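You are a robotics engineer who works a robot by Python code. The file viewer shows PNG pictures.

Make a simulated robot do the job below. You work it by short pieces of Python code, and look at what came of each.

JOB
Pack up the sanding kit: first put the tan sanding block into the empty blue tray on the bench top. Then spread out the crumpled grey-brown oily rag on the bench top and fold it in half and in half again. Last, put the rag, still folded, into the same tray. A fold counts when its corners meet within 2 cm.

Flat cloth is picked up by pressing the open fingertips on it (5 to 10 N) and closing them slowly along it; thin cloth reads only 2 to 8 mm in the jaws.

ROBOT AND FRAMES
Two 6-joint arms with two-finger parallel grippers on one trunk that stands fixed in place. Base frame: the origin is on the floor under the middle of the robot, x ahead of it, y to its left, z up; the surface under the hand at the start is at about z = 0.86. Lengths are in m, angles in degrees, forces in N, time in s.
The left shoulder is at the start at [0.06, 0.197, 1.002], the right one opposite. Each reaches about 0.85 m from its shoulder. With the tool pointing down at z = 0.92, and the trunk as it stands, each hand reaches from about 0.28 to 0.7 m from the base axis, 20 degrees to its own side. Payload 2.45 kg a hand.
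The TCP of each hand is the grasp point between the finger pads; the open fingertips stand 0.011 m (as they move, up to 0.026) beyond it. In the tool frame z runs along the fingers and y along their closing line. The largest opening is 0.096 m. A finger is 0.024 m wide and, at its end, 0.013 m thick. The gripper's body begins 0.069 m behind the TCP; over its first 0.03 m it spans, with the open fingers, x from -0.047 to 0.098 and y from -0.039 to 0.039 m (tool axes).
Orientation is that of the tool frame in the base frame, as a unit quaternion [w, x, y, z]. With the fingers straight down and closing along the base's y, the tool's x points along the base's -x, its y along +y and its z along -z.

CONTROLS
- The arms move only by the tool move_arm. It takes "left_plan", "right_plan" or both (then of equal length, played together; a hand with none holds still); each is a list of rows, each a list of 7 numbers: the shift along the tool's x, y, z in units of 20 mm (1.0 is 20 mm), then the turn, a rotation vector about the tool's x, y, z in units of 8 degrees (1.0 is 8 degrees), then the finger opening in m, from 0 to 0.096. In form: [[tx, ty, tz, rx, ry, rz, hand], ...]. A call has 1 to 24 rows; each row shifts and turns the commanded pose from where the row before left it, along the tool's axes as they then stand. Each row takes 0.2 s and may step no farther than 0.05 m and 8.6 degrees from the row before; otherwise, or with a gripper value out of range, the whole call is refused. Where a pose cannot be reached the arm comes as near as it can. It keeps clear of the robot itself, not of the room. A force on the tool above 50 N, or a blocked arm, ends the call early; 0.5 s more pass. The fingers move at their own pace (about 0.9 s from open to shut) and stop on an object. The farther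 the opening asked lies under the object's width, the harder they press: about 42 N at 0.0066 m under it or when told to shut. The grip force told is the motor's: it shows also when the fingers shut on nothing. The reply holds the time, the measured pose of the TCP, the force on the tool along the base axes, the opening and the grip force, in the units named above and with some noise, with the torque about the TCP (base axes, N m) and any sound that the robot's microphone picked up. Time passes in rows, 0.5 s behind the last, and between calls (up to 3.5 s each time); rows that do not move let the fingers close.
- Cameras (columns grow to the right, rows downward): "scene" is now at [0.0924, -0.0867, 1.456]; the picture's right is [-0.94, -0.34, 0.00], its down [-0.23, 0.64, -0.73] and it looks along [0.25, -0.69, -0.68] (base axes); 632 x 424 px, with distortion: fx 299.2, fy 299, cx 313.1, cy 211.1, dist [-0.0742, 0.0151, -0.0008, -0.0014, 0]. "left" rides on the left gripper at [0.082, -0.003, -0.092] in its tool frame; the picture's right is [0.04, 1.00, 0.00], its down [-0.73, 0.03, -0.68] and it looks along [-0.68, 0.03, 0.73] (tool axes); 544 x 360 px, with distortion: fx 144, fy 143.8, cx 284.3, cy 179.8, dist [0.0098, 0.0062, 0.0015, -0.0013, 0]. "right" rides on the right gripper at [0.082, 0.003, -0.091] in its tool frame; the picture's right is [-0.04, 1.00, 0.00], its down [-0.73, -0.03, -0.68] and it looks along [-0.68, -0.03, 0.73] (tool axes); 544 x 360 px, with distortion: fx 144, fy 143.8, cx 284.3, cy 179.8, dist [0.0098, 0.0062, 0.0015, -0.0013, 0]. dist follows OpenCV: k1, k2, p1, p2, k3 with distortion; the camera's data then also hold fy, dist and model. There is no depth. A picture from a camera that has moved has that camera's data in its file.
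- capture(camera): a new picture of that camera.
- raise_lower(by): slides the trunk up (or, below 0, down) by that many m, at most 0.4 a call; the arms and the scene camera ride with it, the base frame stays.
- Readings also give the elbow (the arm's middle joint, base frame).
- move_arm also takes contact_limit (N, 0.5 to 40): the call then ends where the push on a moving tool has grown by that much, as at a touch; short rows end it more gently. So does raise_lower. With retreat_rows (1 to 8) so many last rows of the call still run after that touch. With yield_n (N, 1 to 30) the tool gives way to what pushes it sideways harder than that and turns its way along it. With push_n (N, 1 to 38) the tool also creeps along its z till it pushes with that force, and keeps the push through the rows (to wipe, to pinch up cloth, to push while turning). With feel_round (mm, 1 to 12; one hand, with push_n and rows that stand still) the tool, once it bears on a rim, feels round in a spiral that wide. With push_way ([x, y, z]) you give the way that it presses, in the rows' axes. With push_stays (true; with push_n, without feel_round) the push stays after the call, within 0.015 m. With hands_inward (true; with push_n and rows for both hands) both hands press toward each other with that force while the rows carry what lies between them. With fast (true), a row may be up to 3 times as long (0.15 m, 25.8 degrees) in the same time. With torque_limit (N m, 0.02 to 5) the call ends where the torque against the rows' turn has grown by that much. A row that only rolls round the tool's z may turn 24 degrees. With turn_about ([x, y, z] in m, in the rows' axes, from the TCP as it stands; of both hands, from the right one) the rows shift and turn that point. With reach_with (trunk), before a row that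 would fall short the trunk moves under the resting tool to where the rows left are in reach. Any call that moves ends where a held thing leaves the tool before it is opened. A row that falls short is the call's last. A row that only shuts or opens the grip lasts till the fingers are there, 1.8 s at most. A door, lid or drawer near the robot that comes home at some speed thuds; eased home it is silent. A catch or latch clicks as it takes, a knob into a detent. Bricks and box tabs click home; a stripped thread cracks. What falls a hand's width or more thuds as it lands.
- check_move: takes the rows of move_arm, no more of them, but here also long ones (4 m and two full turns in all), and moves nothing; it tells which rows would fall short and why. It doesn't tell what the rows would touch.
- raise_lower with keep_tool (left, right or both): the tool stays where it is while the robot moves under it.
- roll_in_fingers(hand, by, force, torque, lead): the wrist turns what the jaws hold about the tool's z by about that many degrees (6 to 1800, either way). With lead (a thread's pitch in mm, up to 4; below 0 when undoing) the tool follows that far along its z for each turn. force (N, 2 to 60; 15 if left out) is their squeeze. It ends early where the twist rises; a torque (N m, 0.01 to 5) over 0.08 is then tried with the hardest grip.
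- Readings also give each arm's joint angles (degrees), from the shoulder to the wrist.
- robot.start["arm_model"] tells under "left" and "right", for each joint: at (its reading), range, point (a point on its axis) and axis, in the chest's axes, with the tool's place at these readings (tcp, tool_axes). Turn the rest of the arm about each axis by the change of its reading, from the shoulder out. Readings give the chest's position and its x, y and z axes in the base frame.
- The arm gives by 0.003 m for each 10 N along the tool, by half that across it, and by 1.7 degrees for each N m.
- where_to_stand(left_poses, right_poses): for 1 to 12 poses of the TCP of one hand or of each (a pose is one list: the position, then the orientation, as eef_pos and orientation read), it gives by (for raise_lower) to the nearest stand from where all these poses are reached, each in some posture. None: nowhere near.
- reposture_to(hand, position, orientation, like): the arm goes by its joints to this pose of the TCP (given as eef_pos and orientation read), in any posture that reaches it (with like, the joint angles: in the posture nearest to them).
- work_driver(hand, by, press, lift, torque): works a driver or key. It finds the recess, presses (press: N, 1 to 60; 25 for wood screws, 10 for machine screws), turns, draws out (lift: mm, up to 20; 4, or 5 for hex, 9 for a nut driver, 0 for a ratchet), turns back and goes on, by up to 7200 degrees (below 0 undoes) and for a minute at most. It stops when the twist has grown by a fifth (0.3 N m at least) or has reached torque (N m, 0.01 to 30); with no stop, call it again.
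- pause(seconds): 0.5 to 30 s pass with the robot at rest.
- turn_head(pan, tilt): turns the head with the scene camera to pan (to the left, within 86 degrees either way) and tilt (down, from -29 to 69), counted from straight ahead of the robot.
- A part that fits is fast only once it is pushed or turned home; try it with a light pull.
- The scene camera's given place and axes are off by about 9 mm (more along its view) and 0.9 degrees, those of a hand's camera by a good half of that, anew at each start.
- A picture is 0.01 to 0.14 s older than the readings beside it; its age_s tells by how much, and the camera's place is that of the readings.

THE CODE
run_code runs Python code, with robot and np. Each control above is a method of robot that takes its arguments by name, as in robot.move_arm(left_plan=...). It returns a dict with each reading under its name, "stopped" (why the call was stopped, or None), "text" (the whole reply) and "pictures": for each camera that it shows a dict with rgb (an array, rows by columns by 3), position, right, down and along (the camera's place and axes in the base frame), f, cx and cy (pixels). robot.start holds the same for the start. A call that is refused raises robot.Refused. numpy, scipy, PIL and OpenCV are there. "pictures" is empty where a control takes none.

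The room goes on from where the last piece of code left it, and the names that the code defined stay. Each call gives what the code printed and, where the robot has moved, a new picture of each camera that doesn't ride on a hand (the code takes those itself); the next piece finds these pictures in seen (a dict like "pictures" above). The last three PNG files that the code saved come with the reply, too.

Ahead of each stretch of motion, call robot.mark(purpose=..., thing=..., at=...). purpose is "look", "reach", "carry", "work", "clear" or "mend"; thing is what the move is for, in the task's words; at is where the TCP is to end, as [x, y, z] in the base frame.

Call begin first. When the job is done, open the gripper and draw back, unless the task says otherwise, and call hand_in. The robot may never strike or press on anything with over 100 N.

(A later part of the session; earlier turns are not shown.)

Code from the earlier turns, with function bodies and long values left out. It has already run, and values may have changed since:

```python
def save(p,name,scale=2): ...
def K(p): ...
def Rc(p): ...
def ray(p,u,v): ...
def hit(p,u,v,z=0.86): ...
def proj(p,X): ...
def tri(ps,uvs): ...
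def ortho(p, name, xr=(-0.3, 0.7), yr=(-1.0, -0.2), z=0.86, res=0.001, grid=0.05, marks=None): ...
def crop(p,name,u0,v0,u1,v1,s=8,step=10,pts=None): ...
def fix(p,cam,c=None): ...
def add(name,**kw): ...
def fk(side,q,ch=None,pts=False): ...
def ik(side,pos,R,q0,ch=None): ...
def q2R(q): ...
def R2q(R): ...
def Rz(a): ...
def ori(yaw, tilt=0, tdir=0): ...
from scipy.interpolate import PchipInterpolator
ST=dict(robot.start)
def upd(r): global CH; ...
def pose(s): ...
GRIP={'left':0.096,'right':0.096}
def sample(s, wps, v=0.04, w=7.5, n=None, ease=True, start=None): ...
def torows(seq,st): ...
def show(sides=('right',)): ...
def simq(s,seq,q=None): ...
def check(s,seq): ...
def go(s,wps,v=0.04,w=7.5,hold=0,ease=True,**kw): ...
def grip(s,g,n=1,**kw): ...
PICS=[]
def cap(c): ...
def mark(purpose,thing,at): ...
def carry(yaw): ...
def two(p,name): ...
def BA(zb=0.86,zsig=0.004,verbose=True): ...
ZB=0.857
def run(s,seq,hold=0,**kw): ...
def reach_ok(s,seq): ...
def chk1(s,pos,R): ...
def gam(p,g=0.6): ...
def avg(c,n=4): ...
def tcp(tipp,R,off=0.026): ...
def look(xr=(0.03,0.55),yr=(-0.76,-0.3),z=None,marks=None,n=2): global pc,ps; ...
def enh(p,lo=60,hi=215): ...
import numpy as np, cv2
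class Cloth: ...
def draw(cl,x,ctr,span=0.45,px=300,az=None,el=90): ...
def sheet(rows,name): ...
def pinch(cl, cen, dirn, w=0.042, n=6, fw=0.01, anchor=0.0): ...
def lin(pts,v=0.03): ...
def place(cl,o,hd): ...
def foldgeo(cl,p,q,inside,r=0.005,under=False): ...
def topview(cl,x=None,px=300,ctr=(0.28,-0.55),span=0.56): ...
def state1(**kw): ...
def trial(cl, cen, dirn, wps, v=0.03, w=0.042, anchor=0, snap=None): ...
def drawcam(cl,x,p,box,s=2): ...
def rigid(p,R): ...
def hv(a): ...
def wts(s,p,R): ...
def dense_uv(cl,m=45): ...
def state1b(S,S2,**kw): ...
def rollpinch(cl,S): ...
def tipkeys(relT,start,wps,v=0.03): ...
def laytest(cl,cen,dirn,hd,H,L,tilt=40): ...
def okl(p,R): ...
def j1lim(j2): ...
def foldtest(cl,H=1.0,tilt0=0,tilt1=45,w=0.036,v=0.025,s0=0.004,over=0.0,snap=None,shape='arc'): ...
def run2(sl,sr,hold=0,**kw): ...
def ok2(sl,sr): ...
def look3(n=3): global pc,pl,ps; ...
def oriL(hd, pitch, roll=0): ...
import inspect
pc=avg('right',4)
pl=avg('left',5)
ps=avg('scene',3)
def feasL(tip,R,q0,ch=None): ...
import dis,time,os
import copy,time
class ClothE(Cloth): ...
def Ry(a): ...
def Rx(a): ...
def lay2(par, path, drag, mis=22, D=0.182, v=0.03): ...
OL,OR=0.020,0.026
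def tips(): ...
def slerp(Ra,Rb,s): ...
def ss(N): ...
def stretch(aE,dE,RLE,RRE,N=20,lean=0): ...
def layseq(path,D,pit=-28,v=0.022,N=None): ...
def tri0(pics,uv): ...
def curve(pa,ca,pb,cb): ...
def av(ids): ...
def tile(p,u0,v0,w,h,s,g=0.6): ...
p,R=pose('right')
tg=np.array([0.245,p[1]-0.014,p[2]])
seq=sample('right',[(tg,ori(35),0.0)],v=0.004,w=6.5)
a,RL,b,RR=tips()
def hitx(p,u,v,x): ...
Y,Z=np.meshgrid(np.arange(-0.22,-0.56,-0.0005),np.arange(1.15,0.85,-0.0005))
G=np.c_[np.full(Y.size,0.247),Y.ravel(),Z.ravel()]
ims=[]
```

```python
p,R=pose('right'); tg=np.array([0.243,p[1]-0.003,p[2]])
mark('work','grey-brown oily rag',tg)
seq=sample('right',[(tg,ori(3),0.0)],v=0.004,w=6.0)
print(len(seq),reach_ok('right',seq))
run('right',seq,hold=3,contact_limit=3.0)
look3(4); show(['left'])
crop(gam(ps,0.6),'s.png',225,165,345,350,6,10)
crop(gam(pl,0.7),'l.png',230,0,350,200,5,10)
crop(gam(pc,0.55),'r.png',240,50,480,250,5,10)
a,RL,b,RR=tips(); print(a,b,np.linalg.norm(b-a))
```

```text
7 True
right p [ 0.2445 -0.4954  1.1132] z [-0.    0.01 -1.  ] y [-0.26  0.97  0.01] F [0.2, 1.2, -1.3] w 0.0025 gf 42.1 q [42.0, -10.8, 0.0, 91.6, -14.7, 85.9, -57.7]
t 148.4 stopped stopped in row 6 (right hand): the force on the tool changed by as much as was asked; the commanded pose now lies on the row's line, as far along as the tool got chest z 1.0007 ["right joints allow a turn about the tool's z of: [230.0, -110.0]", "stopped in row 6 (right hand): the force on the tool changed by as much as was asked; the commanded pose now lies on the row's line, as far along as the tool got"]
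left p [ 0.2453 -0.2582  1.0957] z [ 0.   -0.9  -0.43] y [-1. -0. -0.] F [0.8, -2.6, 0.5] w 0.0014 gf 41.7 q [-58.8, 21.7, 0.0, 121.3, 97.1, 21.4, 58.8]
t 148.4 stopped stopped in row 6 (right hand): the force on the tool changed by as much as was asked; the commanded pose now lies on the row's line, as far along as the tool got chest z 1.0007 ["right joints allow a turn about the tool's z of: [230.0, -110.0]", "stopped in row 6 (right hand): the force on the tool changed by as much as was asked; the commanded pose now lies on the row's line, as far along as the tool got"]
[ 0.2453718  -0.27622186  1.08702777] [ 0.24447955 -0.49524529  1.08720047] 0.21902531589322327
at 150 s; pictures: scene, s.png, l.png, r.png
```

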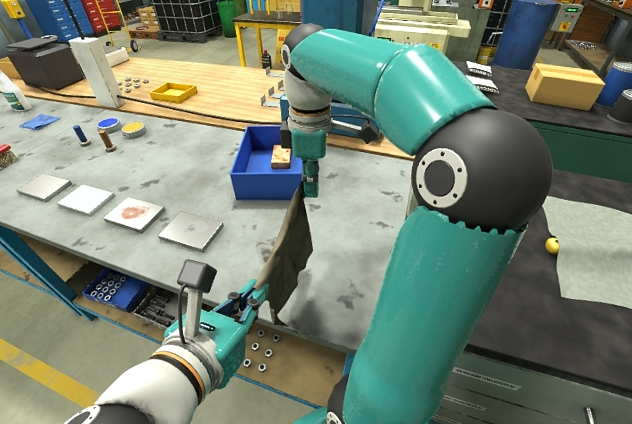

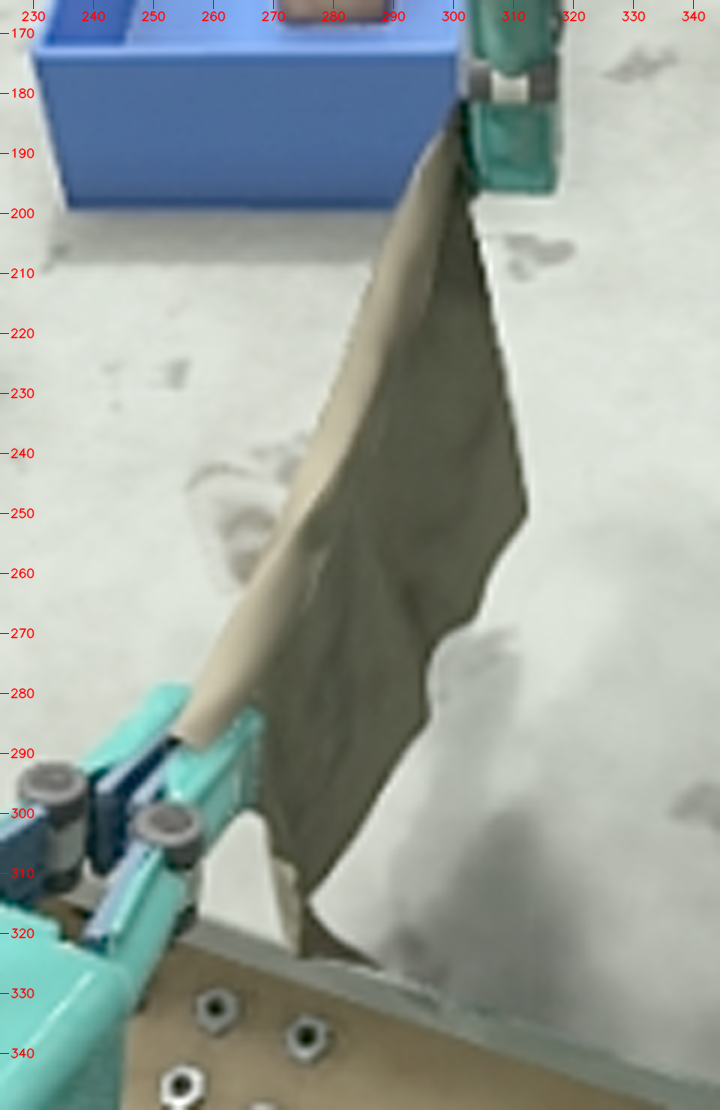

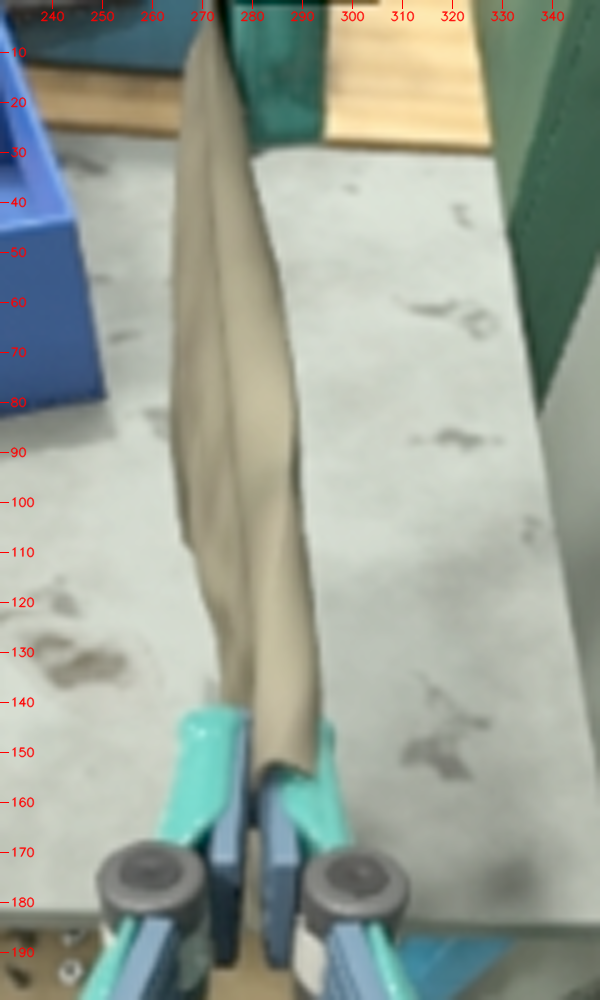

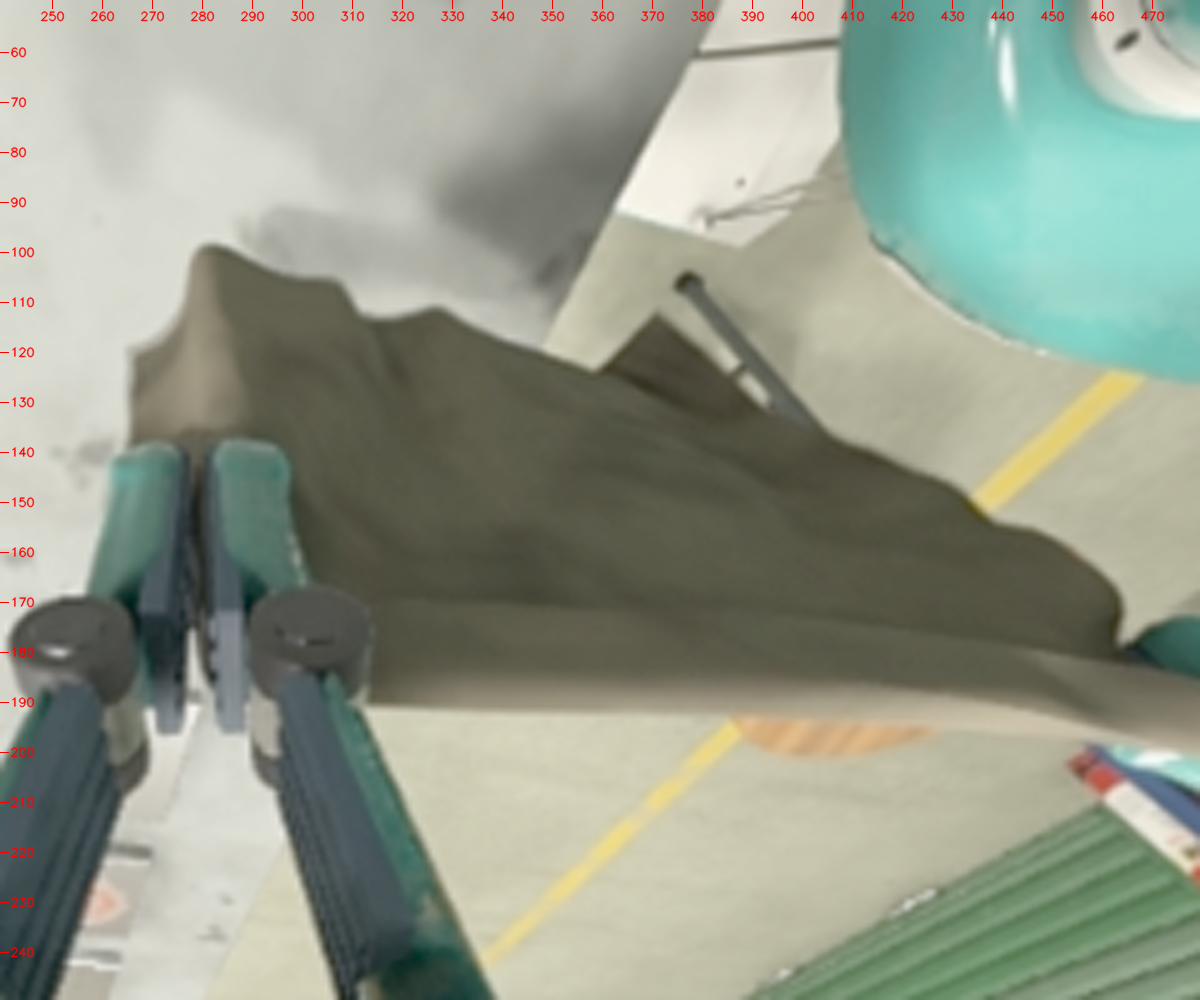

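```python
for nm,uv in dict(fold=[(312.5,249.5),(281,98)],k1=[(303.5,267.5),(307,106)],k3=[(296,284),(327,111)],k4=[(276,314),(359,124)],D=[(288,326),(371,112.5)]).items():
    X,e=tri0([ps,pc],uv); print(nm,np.round(X,3),round(e,4))
print('A',[np.round(hit(pc,266,119.5,z),3) for z in (0.90,0.92,0.94)])
def lay3(par,path,drag,mis=26,D=0.217,v=0.03):
    cl=ClothE(S=0.255,S2=0.215,**par); S=cl.S
    x,y,z,hd,_,_=path[0]
    uL=np.array([0.016,0.028]); uR=np.array([S-0.018,0.035])
    Pm=lambda uv:np.c_[np.zeros(len(uv)),-uv[:,0],-uv[:,1]]
    cl.x=Pm(cl.uv-uL)@Rz(hd+90).T+[x,y,z]; cl.x[:,0]+=np.random.RandomState(1).randn(cl.n)*2e-4
    dl=np.array([[-0.008,-0.008],[0.008,0],[-0.008,0.006]]); dr=np.array([[-0.008,0],[0.008,0],[0,-0.012]])
    cl.pin(np.r_[uL+dl,uR+dr])
    def pins(r,m=mis,dist=D,tw=1):
        Z=Rz(r[3]+90); a=r[:3]; b=a+Z@np.array([0,-dist,0.0])
        return np.r_[a+Pm(dl)@(Z@Ry(r[4])@Rx(-m)).T,b+Pm(dr)@(Z@Ry(r[5])@Rz(60*tw)).T]
    r0=np.array(path[0],float); cl.follow([pins(r0,mis*f,0.221+(D-0.221)*f,f) for f in (0.3,0.7,1,1,1)])
    sn=[cl.x.copy()]; K=lin(path,v); h=len(K)//2
    cl.follow([pins(r) for r in K[:h]]); sn.append(cl.x.copy()); cl.follow([pins(r) for r in K[h:]]); cl.settle(0.3,cl.last); sn.append(cl.x.copy())
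    last=cl.last[3:]; cl.pin(uR+dr); cl.last=last; cl.settle(0.6,last); sn.append(cl.x.copy())
    c=last.mean(0); cl.follow([c+r[:3]+(last-c)@Rz(r[3]).T for r in lin([[0,0,0,0]]+drag,0.02)]); sn.append(cl.x.copy()); cl.release(0.5); sn.append(cl.x.copy())
    return cl,sn
rows=[]
pathA=[[0.245,-0.276,0.228,-90,0,0],[0.26,-0.272,0.17,-89,5,4],[0.325,-0.274,0.075,-85,35,18],[0.405,-0.285,0.025,-80,55,28]]
for par,dg in ((dict(N=11,c=0.016,k=60,mu=0.3,mus=0.8),[[-0.055,-0.12,0,0]]),(dict(N=11,c=0.016,k=60,mu=0.7,mus=0.8),[[-0.055,-0.12,0,0]]),(dict(N=11,c=0.02,k=60,mu=0.45,mus=0.8,diag=1),[[-0.055,-0.12,0,0]])):
    cl,sn=lay3(par,pathA,dg)
    rows.append([topview(cl,x,px=260,ctr=(0.33,-0.47),span=0.5) for x in sn]); print(np.round(cl.corners()[:,:2],3).tolist())
rows.append([draw(cl,x,[0.33,-0.4,0.03],span=0.42,px=260,az=-60,el=25) for x in sn])
sheet(rows,'a.png')
```

```text
fold [ 0.243 -0.494  0.917] 0.0002
k1 [ 0.247 -0.445  0.911] 0.0002
k3 [ 0.248 -0.404  0.906] 0.0003
k4 [ 0.259 -0.328  0.905] 0.0017
D [ 0.232 -0.315  0.9  ] 0.0014
A [array([ 0.291, -0.515,  0.9  ]), array([ 0.284, -0.515,  0.92 ]), array([ 0.276, -0.514,  0.94 ])]
[[0.472, -0.42], [0.406, -0.639], [0.322, -0.626], [0.359, -0.43]]
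[[0.552, -0.433], [0.419, -0.637], [0.275, -0.539], [0.353, -0.35]]
[[0.515, -0.418], [0.417, -0.654], [0.238, -0.538], [0.331, -0.374]]
at 150 s; pictures: a.png
```

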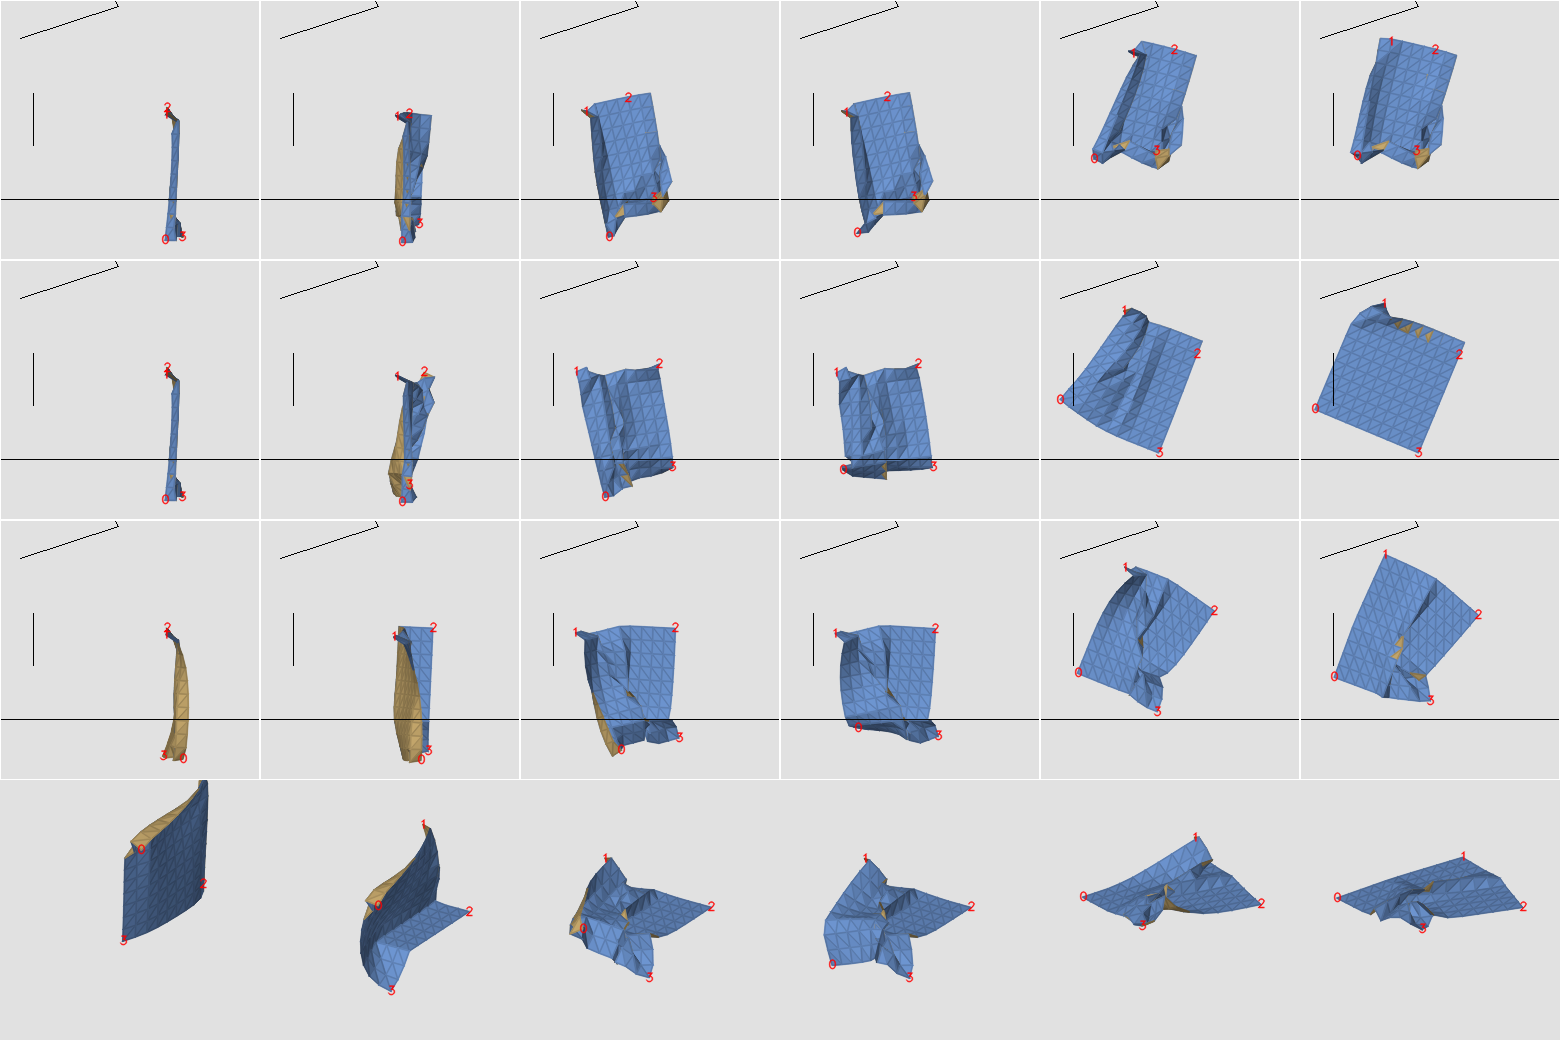

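```python
print(os.cpu_count())
qL0=np.array(ST['left_joint angles']); qR0=np.array(ST['right_joint angles'])
for pit in (-26,-10):
  for lean in (0,25,50):
    out=[]
    for x,z in ((0.16,1.045),(0.19,1.045),(0.22,1.04),(0.26,1.0),(0.30,0.97),(0.35,0.93),(0.40,0.89),(0.45,0.885)):
        best=None; R=Ry(lean)@oriL(-90,pit)
        for y in np.arange(-0.22,-0.34,-0.005):
            q,e=ik('left',np.array([x,y,z])-R[:,2]*OL,R,qL0)
            if e<2 and q[0]>=j1lim(q[1])+0.8: best=round(y,3)
        out.append(best)
    print(pit,lean,[float(b) if b else None for b in out])
for lean in (0,15,30):
    for x,y,z in ((0.16,-0.49,1.045),(0.19,-0.49,1.045),(0.42,-0.5,0.885),(0.45,-0.5,0.885),(0.48,-0.5,0.885)):
        R=Ry(lean)@ori(15); q,e=ik('right',np.array([x,y,z])-R[:,2]*OR,R,qR0); _,_,J=fk('right',q,pts=True); print(lean,x,np.round(q),round(e,1),'elbow',np.round(J[3],2))
```

```text
2
-26 0 [None, -0.255, -0.28, -0.275, -0.265, -0.27, -0.285, -0.3]
-26 25 [-0.265, -0.29, -0.295, -0.275, -0.275, -0.285, -0.295, -0.31]
-26 50 [-0.28, -0.28, -0.28, -0.275, -0.285, -0.295, -0.31, -0.315]
-10 0 [None, -0.255, -0.27, -0.25, -0.26, -0.28, -0.3, -0.32]
-10 25 [None, -0.27, -0.27, -0.26, -0.27, -0.29, -0.305, -0.325]
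-10 50 [-0.25, -0.26, -0.265, -0.26, -0.275, -0.29, -0.31, -0.325]
0 0.16 [ 60. -20.   0. 108. -10.  75. -74.] 0.0 elbow [ 0.02 -0.24  1.33]
0 0.19 [ 53. -17.   0. 106. -12.  75. -67.] 0.0 elbow [ 0.02 -0.26  1.33]
0 0.42 [ 34.  21.   0.  91. -20.  58. -40.] 0.0 elbow [ 0.19 -0.38  1.25]
0 0.45 [ 32.  26.   0.  84. -19.  61. -39.] 0.0 elbow [ 0.21 -0.38  1.24]
0 0.48 [ 30.  30.   0.  76. -19.  65. -38.] 0.0 elbow [ 0.23 -0.38  1.22]
15 0.16 [ 47. -13.   0. 104. -25.  85. -59.] 0.0 elbow [ 0.03 -0.28  1.33]
15 0.19 [ 43. -10.   0. 101. -25.  87. -54.] 0.0 elbow [ 0.04 -0.3   1.32]
15 0.42 [ 30.  31.   0.  75. -25.  78. -36.] 0.0 elbow [ 0.24 -0.38  1.22]
15 0.45 [ 28.  37.   0.  66. -25.  82. -36.] 0.0 elbow [ 0.26 -0.38  1.2 ]
15 0.48 [ 27.  43.   0.  55. -24.  88. -37.] 0.0 elbow [ 0.29 -0.38  1.17]
30 0.16 [ 40.  -5.   0. 101. -33.  96. -49.] 0.0 elbow [ 0.06 -0.32  1.32]
30 0.19 [ 36.  -1.   0.  97. -33.  98. -47.] 0.0 elbow [ 0.08 -0.33  1.31]
30 0.42 [ 27.  44.   0.  57. -30.  98. -36.] 0.0 elbow [ 0.29 -0.38  1.16]
30 0.45 [ 26.  52.   0.  42. -30. 105. -39.] 0.0 elbow [ 0.32 -0.38  1.13]
30 0.48 [ 25.  63.   0.  18. -32. 115. -44.] 3.3 elbow [ 0.35 -0.36  1.07]
at 150 s; pictures: none, as the robot has not moved
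```

```python
_cache={}
Pm=lambda uv:np.c_[np.zeros(len(uv)),-uv[:,0],-uv[:,1]]
uL_=np.array([0.016,0.028]); uR_=np.array([0.255-0.018,0.033]); dl_=np.array([[-0.008,-0.008],[0.008,0],[-0.008,0.006]]); dr_=np.array([[-0.008,0],[0.008,0],[0,-0.012]])
def pins4(r,m,dist,tw):
    Z=Rz(r[3]+90); a=r[:3]; T=Rx(-r[6]); b=a+Z@T@np.array([0,-dist,0.0])
    return np.r_[a+Pm(dl_)@(Z@T@Ry(r[4])@Rx(-m)).T,b+Pm(dr_)@(Z@T@Ry(r[5])@Rz(tw)).T]
def lay4(var,path,drag,v=0.03,D=0.216):
    par,mis,tw=var; key=str(var); r0=np.array(path[0],float)
    if key not in _cache:
        cl=ClothE(S=0.255,S2=0.215,**par); cl.x=Pm(cl.uv-uL_)+r0[:3]; cl.x[:,0]+=np.random.RandomState(1).randn(cl.n)*2e-4
        cl.pin(np.r_[uL_+dl_,uR_+dr_]); cl.follow([pins4(r0,mis*f,0.221+(D-0.221)*f,tw*f) for f in (0.3,0.7,1,1,1,1,1,1)]); cl.v[:]=0; _cache[key]=cl
    cl=copy.deepcopy(_cache[key]); sn=[]; K=lin(path,v); h=int(len(K)*0.6)
    cl.follow([pins4(r,mis,D,tw) for r in K[:h]]); sn.append(cl.x.copy()); cl.follow([pins4(r,mis,D,tw) for r in K[h:]]); cl.settle(0.2,cl.last); sn.append(cl.x.copy())
    last=cl.last[3:]; cl.pin(uR_+dr_); cl.last=last; cl.settle(0.4,last)
    c=last.mean(0); cl.follow([c+r[:3]+(last-c)@Rz(r[3]).T for r in lin([[0,0,0,0]]+drag,0.025)]); cl.release(0.4); sn.append(cl.x.copy())
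    return cl,sn
VARS=[(dict(N=11,c=0.016,k=60,mu=0.3,mus=0.8),26,40),(dict(N=11,c=0.016,k=60,mu=0.7,mus=0.8),20,-40),(dict(N=11,c=0.02,k=60,mu=0.45,mus=0.8,diag=1),26,30)]
s0=[0.245,-0.276,0.228,-90,0,0,0]
PATHS={'back':[s0,[0.195,-0.276,0.195,-90,15,0,0],[0.29,-0.275,0.13,-90,35,10,0],[0.38,-0.29,0.062,-90,50,20,0],[0.45,-0.305,0.025,-90,55,25,0]],
 'skew':[s0,[0.195,-0.276,0.195,-90,15,0,10],[0.28,-0.275,0.13,-85,35,10,8],[0.36,-0.288,0.062,-80,50,20,4],[0.42,-0.30,0.025,-78,55,25,0]],
 'fwd':[s0,[0.255,-0.274,0.19,-90,15,0,0],[0.34,-0.28,0.14,-90,35,10,0],[0.42,-0.30,0.075,-90,50,20,0],[0.47,-0.31,0.025,-90,55,22,0]]}
def trial(names,drag=[[-0.06,-0.11,0,0]],v=0.03,fn='a.png'):
    rows=[]
    for nm in names:
        row=[]
        for var in VARS:
            cl,sn=lay4(var,PATHS[nm],drag,v); row+=[topview(cl,x,px=200,ctr=(0.33,-0.46),span=0.46) for x in sn]
        rows.append(row)
    sheet(rows,fn)
t0=time.time(); trial(['back','skew','fwd']); print(time.time()-t0)
```

```text
45.611332416534424
at 150 s; pictures: a.png
```

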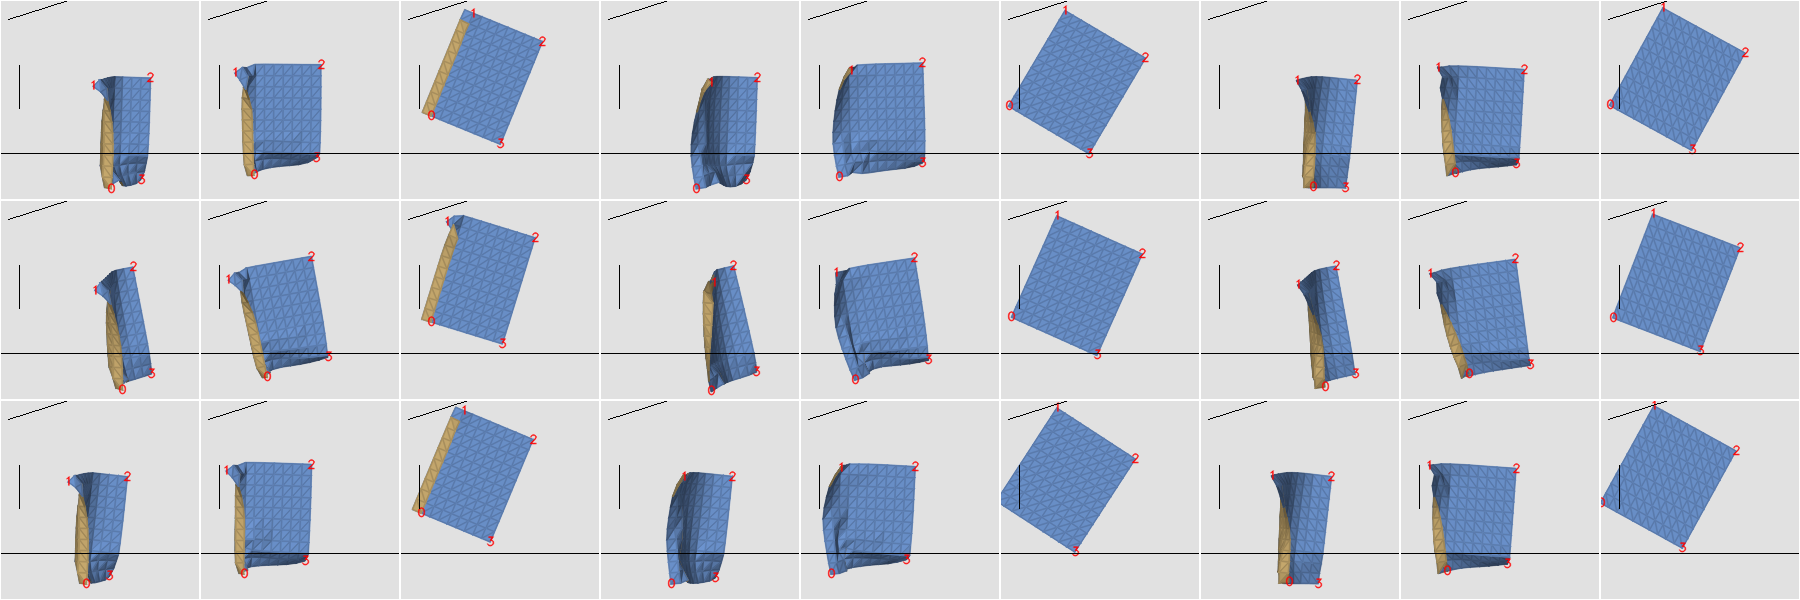

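```python
a0,RL0,b0,RR0=tips()
def layreal(path,D,N,RLb,RRb):
    path=np.array(path,float); t=np.r_[0,np.cumsum(np.linalg.norm(np.diff(path[:,:3],axis=0),axis=1))]; f=PchipInterpolator(t,path); d0=np.linalg.norm(b0-a0)
    sl=[];sr=[]
    for i,s in enumerate(ss(N)):
        r=f(s*t[-1]); Z=Rz(r[3]+90); a=r[:3]+[0,0,ZB]; d=d0+(D-d0)*min(1,(i+1)/2); b=a+Z@Rx(-r[6])@np.array([0,-d,0.0])
        RL=Z@Ry(r[4])@RLb; RR=Z@Ry(r[5])@RRb
        sl.append((a-RL[:,2]*OL,RL,0.0)); sr.append((b-RR[:,2]*OR,RR,0.0))
    return sl,sr
st=[a0[0],a0[1],a0[2]-ZB,-90,0,0,0]
PATHS['real']=[s0,[0.208,-0.275,0.198,-90,14,0,5],[0.288,-0.273,0.135,-87,38,9,4],[0.366,-0.287,0.066,-84,60,18,1],[0.42,-0.30,0.027,-82,76,24,-1.5]]
sl,sr=layreal([st]+PATHS['real'][1:],0.213,17,RL0,RR0)
qL=simq('left',sl); qR=simq('right',sr)
for i in range(len(sl)): print(np.round(sl[i][0],3),np.round(qL[i],0),round(qL[i][0]-j1lim(qL[i][1]),1),'|',np.round(sr[i][0],3),np.round(qR[i],0))
print(ok2(sl,sr))
for x in (np.array(torows(sl,pose('left'))),np.array(torows(sr,pose('right')))): print(np.linalg.norm(x[:,:3],axis=1).max(),np.linalg.norm(x[:,3:6],axis=1).max())
trial(['real'],drag=[[-0.075,-0.10,0,15]])
```

```text
[ 0.235 -0.258  1.09 ] [-59.  22.   0. 123. 101.  22.  57.   0.] 5.4 | [ 0.235 -0.492  1.112] [ 43. -12.   0.  94. -14.  85. -59.   0.]
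[ 0.219 -0.258  1.078] [-60.  23.   0. 125. 105.  24.  57.   0.] 4.3 | [ 0.218 -0.488  1.109] [ 46. -15.   0.  97. -14.  84. -61.   0.]
[ 0.21  -0.257  1.064] [-60.  24.   0. 127. 108.  28.  59.   0.] 3.9 | [ 0.208 -0.487  1.1  ] [ 48. -16.   0.  99. -13.  82. -63.   0.]
[ 0.217 -0.256  1.05 ] [-57.  27.   0. 127. 107.  32.  61.   0.] 5.1 | [ 0.215 -0.487  1.086] [ 47. -15.   0. 101. -14.  80. -61.   0.]
[ 0.233 -0.256  1.037] [-53.  30.   0. 125. 105.  35.  65.   0.] 6.9 | [ 0.234 -0.486  1.072] [ 43. -12.   0. 101. -16.  79. -57.   0.]
[ 0.256 -0.255  1.023] [-49.  33.   0. 123. 101.  39.  69.   0.] 4.0 | [ 0.26  -0.486  1.058] [ 39.  -7.   0. 100. -19.  79. -52.   0.]
[ 0.278 -0.255  1.009] [-45.  37.   0. 120.  98.  42.  73.   0.] 2.6 | [ 0.287 -0.485  1.043] [ 35.  -2.   0.  97. -21.  80. -49.   0.]
[ 0.297 -0.255  0.995] [-42.  41.   0. 117.  96.  45.  76.   0.] 2.5 | [ 0.309 -0.485  1.028] [ 33.   3.   0.  95. -22.  80. -46.   0.]
[ 0.314 -0.256  0.98 ] [-39.  45.   0. 114.  94.  48.  80.   0.] 3.1 | [ 0.328 -0.487  1.012] [ 32.   8.   0.  93. -24.  80. -44.   0.]
[ 0.33  -0.259  0.965] [-37.  49.   0. 111.  93.  50.  83.   0.] 3.2 | [ 0.347 -0.489  0.995] [ 31.  12.   0.  90. -25.  80. -43.   0.]
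[ 0.346 -0.263  0.95 ] [-35.  53.   0. 107.  92.  52.  87.   0.] 3.2 | [ 0.366 -0.493  0.977] [ 30.  17.   0.  86. -26.  81. -42.   0.]
[ 0.362 -0.266  0.935] [-33.  57.   0. 103.  90.  55.  91.   0.] 3.2 | [ 0.386 -0.496  0.96 ] [ 29.  23.   0.  81. -27.  82. -42.   0.]
[ 0.379 -0.27   0.921] [-31.  61.   0.  98.  89.  57.  96.   0.] 3.3 | [ 0.406 -0.5    0.944] [ 28.  28.   0.  76. -28.  84. -41.   0.]
[ 0.397 -0.274  0.908] [-30.  65.   0.  92.  88.  60. 101.   0.] 3.6 | [ 0.426 -0.503  0.928] [ 28.  34.   0.  69. -29.  87. -42.   0.]
[ 0.412 -0.277  0.896] [-28.  69.   0.  87.  87.  62. 106.   0.] 3.8 | [ 0.443 -0.506  0.915] [ 27.  39.   0.  63. -29.  90. -42.   0.]
[ 0.421 -0.28   0.889] [-27.  72.   0.  84.  86.  63. 110.   0.] 3.8 | [ 0.455 -0.509  0.906] [ 27.  43.   0.  57. -30.  92. -43.   0.]
[ 0.426 -0.281  0.886] [-27.  73.   0.  82.  86.  64. 111.   0.] 3.8 | [ 0.46  -0.51   0.902] [ 27.  45.   0.  55. -30.  93. -44.   0.]
True
1.3287050872443402 0.7483371458241221
1.5172145696052999 0.3313061749829759
at 150 s; pictures: scene, a.png
```

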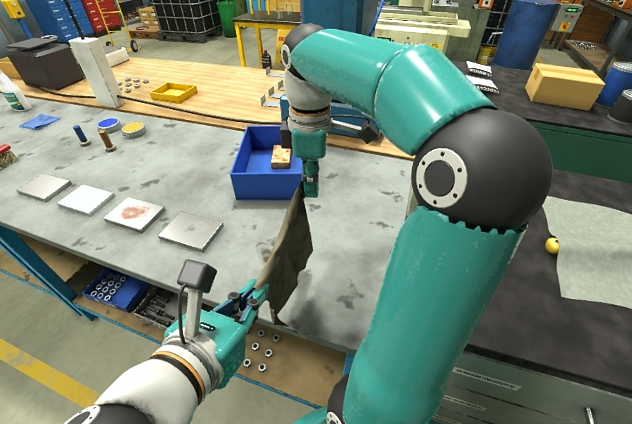

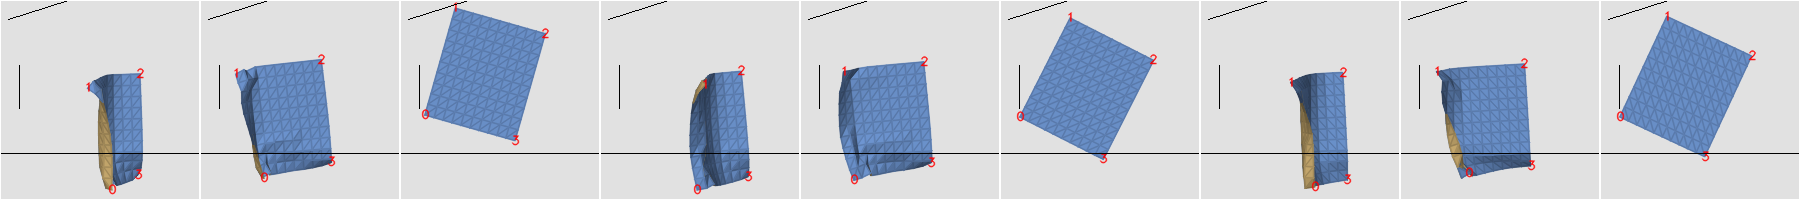

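```python
mark('work','grey-brown oily rag',sr[-1][0])
r=run2(sl,sr,hold=1)
look3(4)
a,RL,b,RR=tips(); print(a,b,np.linalg.norm(b-a))
```

```text
left p [ 0.4241 -0.2795  0.8866] z [-0.29 -0.95 -0.11] y [-0.24 -0.03  0.97] F [0.7, 0.1, 0.3] w 0.0014 gf 42.0 q [-27.0, 72.4, 0.0, 82.7, 86.0, 63.8, 111.4]
right p [ 0.4595 -0.5081  0.9023] z [-0.4  -0.06 -0.91] y [-0.38  0.92  0.11] F [0.7, 0.0, 0.1] w 0.0025 gf 42.1 q [26.6, 44.5, 0.0, 55.1, -30.5, 92.9, -43.9]
t 153.7 stopped None chest z 1.0007 ["left joints allow a turn about the tool's z of: [280.0, -60.0]", "right joints allow a turn about the tool's z of: [210.0, -120.0]"]
[ 0.41827917 -0.29851515  0.88446876] [ 0.4490475  -0.50954402  0.87853742] 0.21334257930275208
at 154 s; pictures: scene, r.png, l.png, s.png
```

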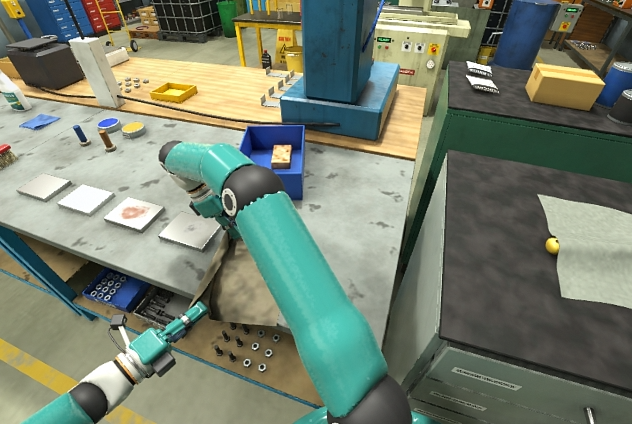

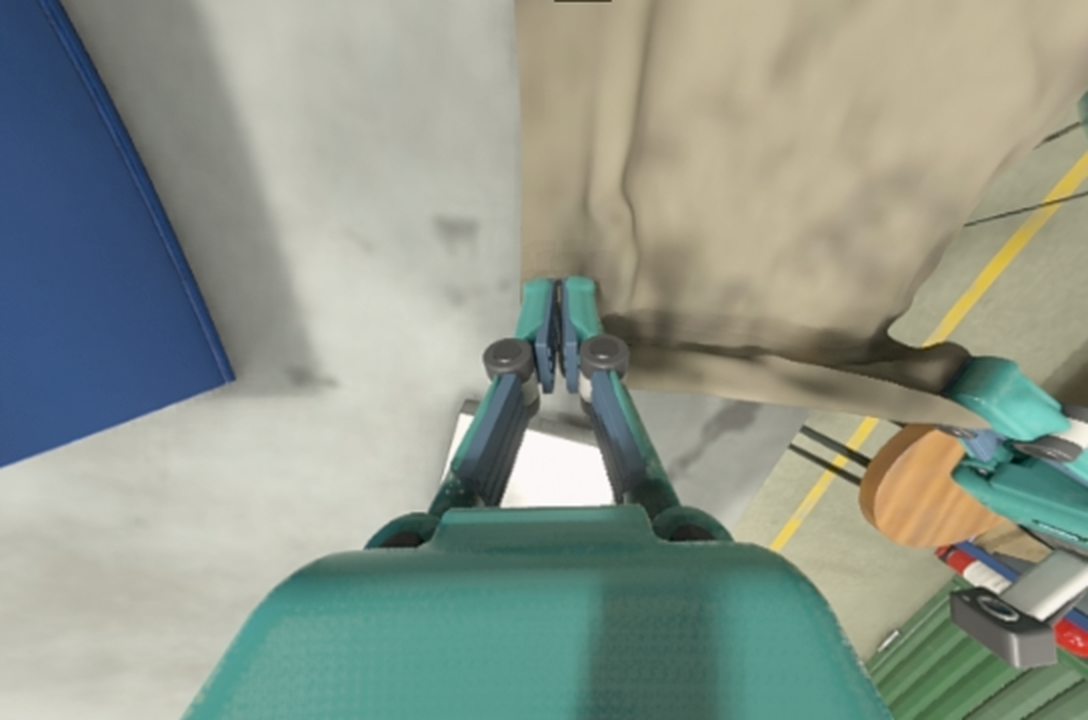

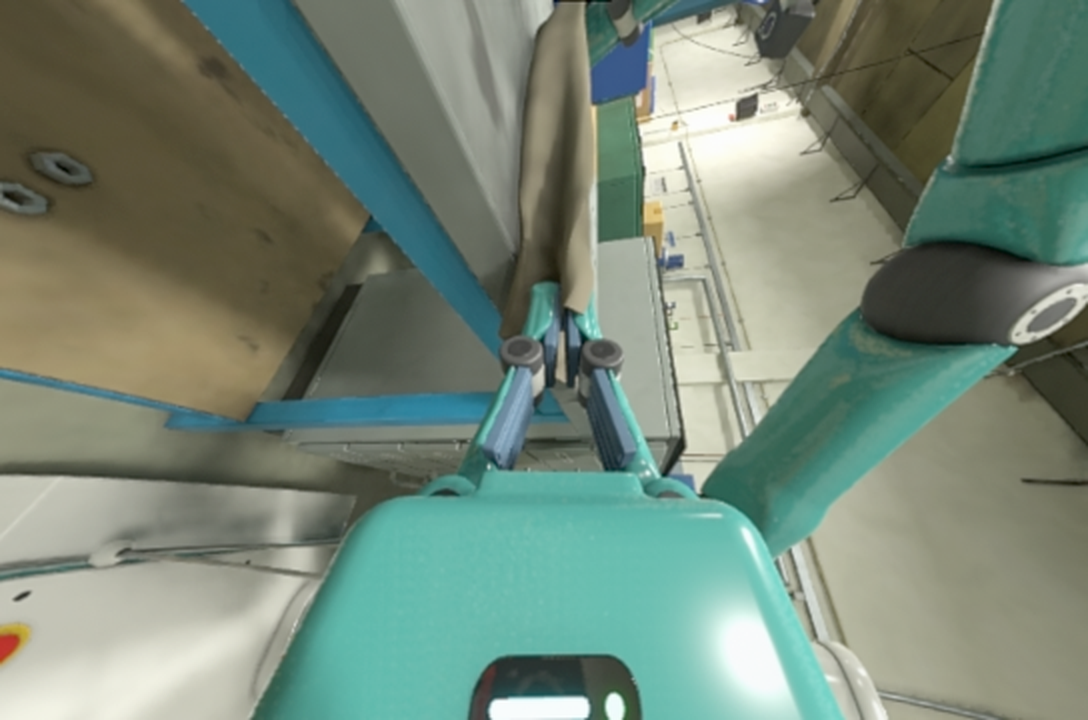

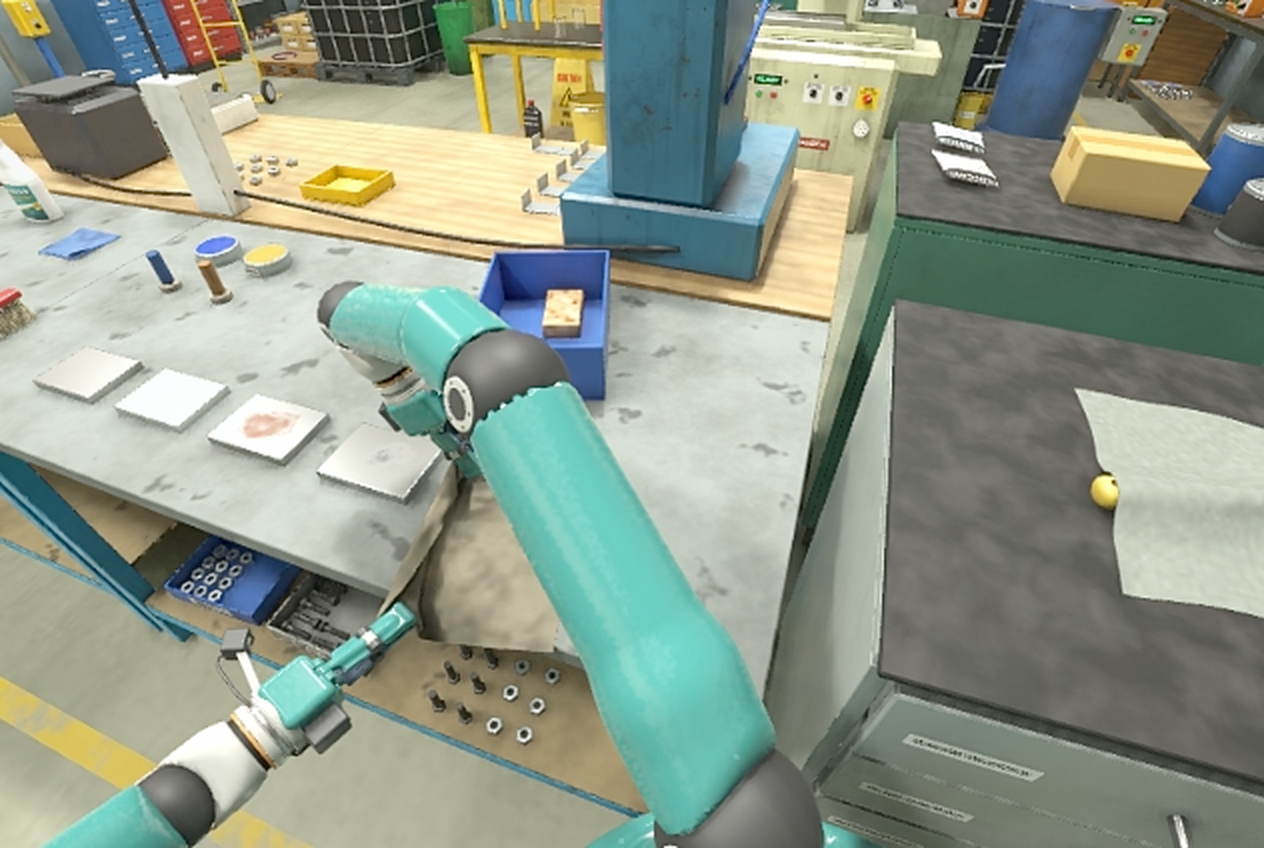

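```python
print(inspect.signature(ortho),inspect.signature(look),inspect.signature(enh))
ortho(gam(pc,0.9),'o_right.png',(0.15,0.58),(-0.68,-0.22),ZB+0.004)
crop(gam(ps,0.6),'s.png',170,215,320,350,7,10)
crop(gam(pc,0.9),'r.png',240,0,544,250,4,20)
```

```text
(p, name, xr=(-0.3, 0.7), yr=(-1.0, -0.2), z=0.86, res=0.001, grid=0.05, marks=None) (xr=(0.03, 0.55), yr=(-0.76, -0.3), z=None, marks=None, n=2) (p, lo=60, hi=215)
at 154 s; pictures: o_right.png, s.png, r.png
```

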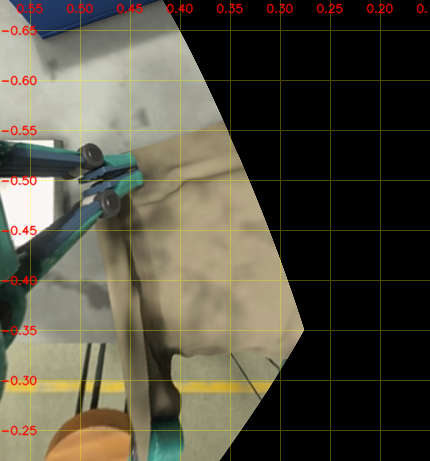

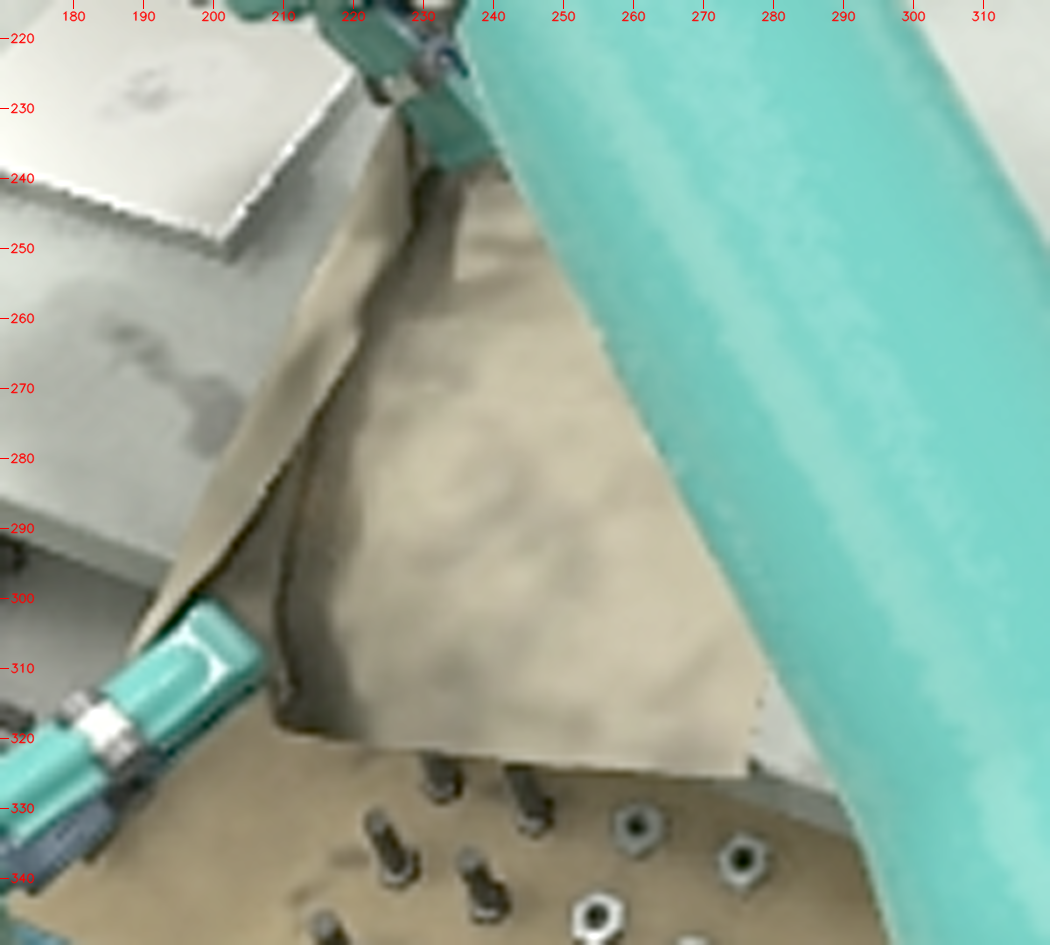

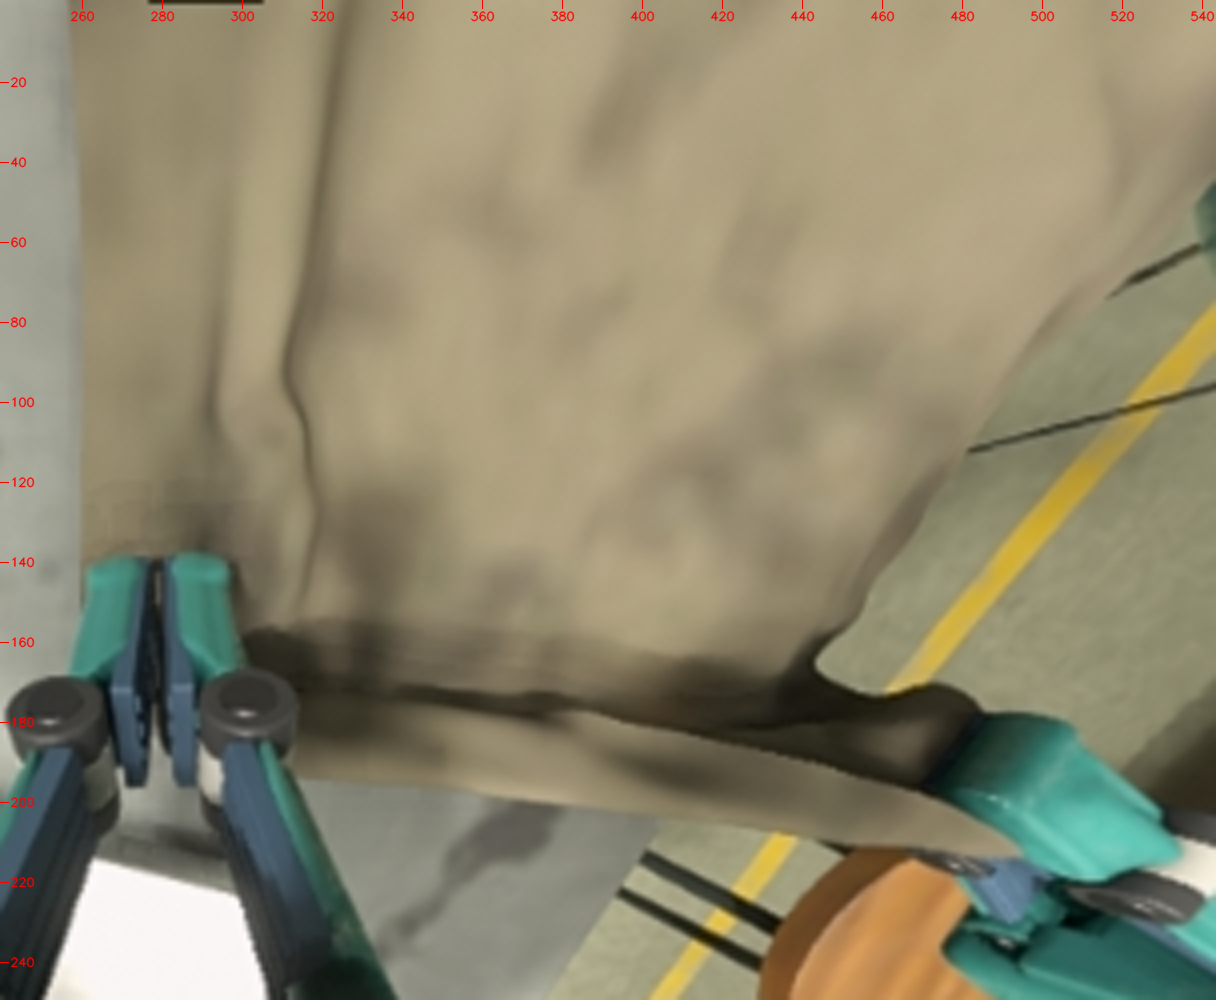

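```python
print('D',hit(ps,276,325,ZB+0.002))
pL,RL=pose('left'); pR,RR=pose('right'); b=pR+RR[:,2]*OR
Rn=ori(38,14,190); bn=np.array([0.405,-0.612,ZB+0.019])
parkL=np.array([0.50,-0.13,1.03]); RparkL=oriL(-118,-18)
GRIP['left']=0.034
sl=sample('left',[(pL-RL[:,2]*0.05+[0.008,0,0],RL,0.034),(parkL,RparkL,0.034)],v=0.02,w=7.5)
sr=sample('right',[(tcp(bn,Rn),Rn,0.0)],v=0.012,n=len(sl)); GRIP['left']=0.0
print(len(sl),len(sr),ok2(sl,sr)); print(np.round(simq('right',sr[-1:]),0),np.round(simq('left',sl[-1:]),0))
for s_ in sl: print(np.round(s_[0],3))
```

```text
D [ 0.26454101 -0.32585227  0.859     ]
15 15 True
[[ 40.  40.   0.  55. -26.  82. -73.   0.]] [[-17.  57.   0.  64.  52.  85.  68.   0.]]
[ 0.429 -0.269  0.887]
[ 0.438 -0.25   0.889]
[ 0.446 -0.234  0.892]
[ 0.452 -0.22   0.895]
[ 0.459 -0.208  0.901]
[ 0.465 -0.195  0.909]
[ 0.471 -0.184  0.918]
[ 0.476 -0.172  0.929]
[ 0.482 -0.162  0.942]
[ 0.486 -0.153  0.957]
[ 0.491 -0.145  0.973]
[ 0.494 -0.139  0.99 ]
[ 0.498 -0.133  1.009]
[ 0.499 -0.131  1.024]
[ 0.5  -0.13  1.03]
at 154 s; pictures: scene
```

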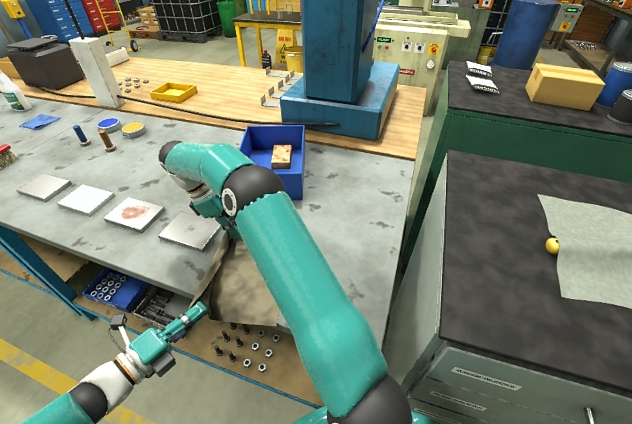

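```python
mark('clear','grey-brown oily rag',parkL)
grip('left',0.034)
mark('work','grey-brown oily rag',sr[-1][0])
r=run2(sl,sr,hold=1)
look3(4)
ortho(gam(pc,0.9),'o_right.png',(0.15,0.58),(-0.72,-0.28),ZB+0.004,0.0005)
crop(gam(pl,0.7),'l.png',150,20,400,200,4,20)
save(gam(pc,0.9),'r.png')
```

```text
left p [ 0.4239 -0.2799  0.8867] z [-0.29 -0.95 -0.11] y [-0.24 -0.03  0.97] F [0.3, 0.2, -0.1] w 0.0338 gf 0.0 q [-27.1, 72.4, 0.0, 82.7, 86.0, 63.8, 111.4]
t 154.5 stopped None chest z 1.0007 ["left joints allow a turn about the tool's z of: [280.0, -60.0]"]
left p [ 0.5016 -0.1304  1.0295] z [-0.45 -0.84 -0.31] y [-0.88  0.47  0.  ] F [0.2, 0.2, 0.5] w 0.0338 gf 0.0 q [-17.2, 57.0, 0.0, 62.5, 51.9, 85.1, 68.4]
right p [ 0.4114 -0.6123  0.9002] z [-0.24 -0.04 -0.97] y [-0.6   0.79  0.11] F [-1.0, -0.1, -0.5] w 0.0025 gf 41.9 q [40.2, 39.7, 0.0, 55.0, -26.3, 82.5, -72.6]
t 158.0 stopped None chest z 1.0007 ["left joints allow a turn about the tool's z of: [240.0, -100.0]", "right joints allow a turn about the tool's z of: [240.0, -100.0]"]
at 158 s; pictures: scene, o_right.png, l.png, r.png
```

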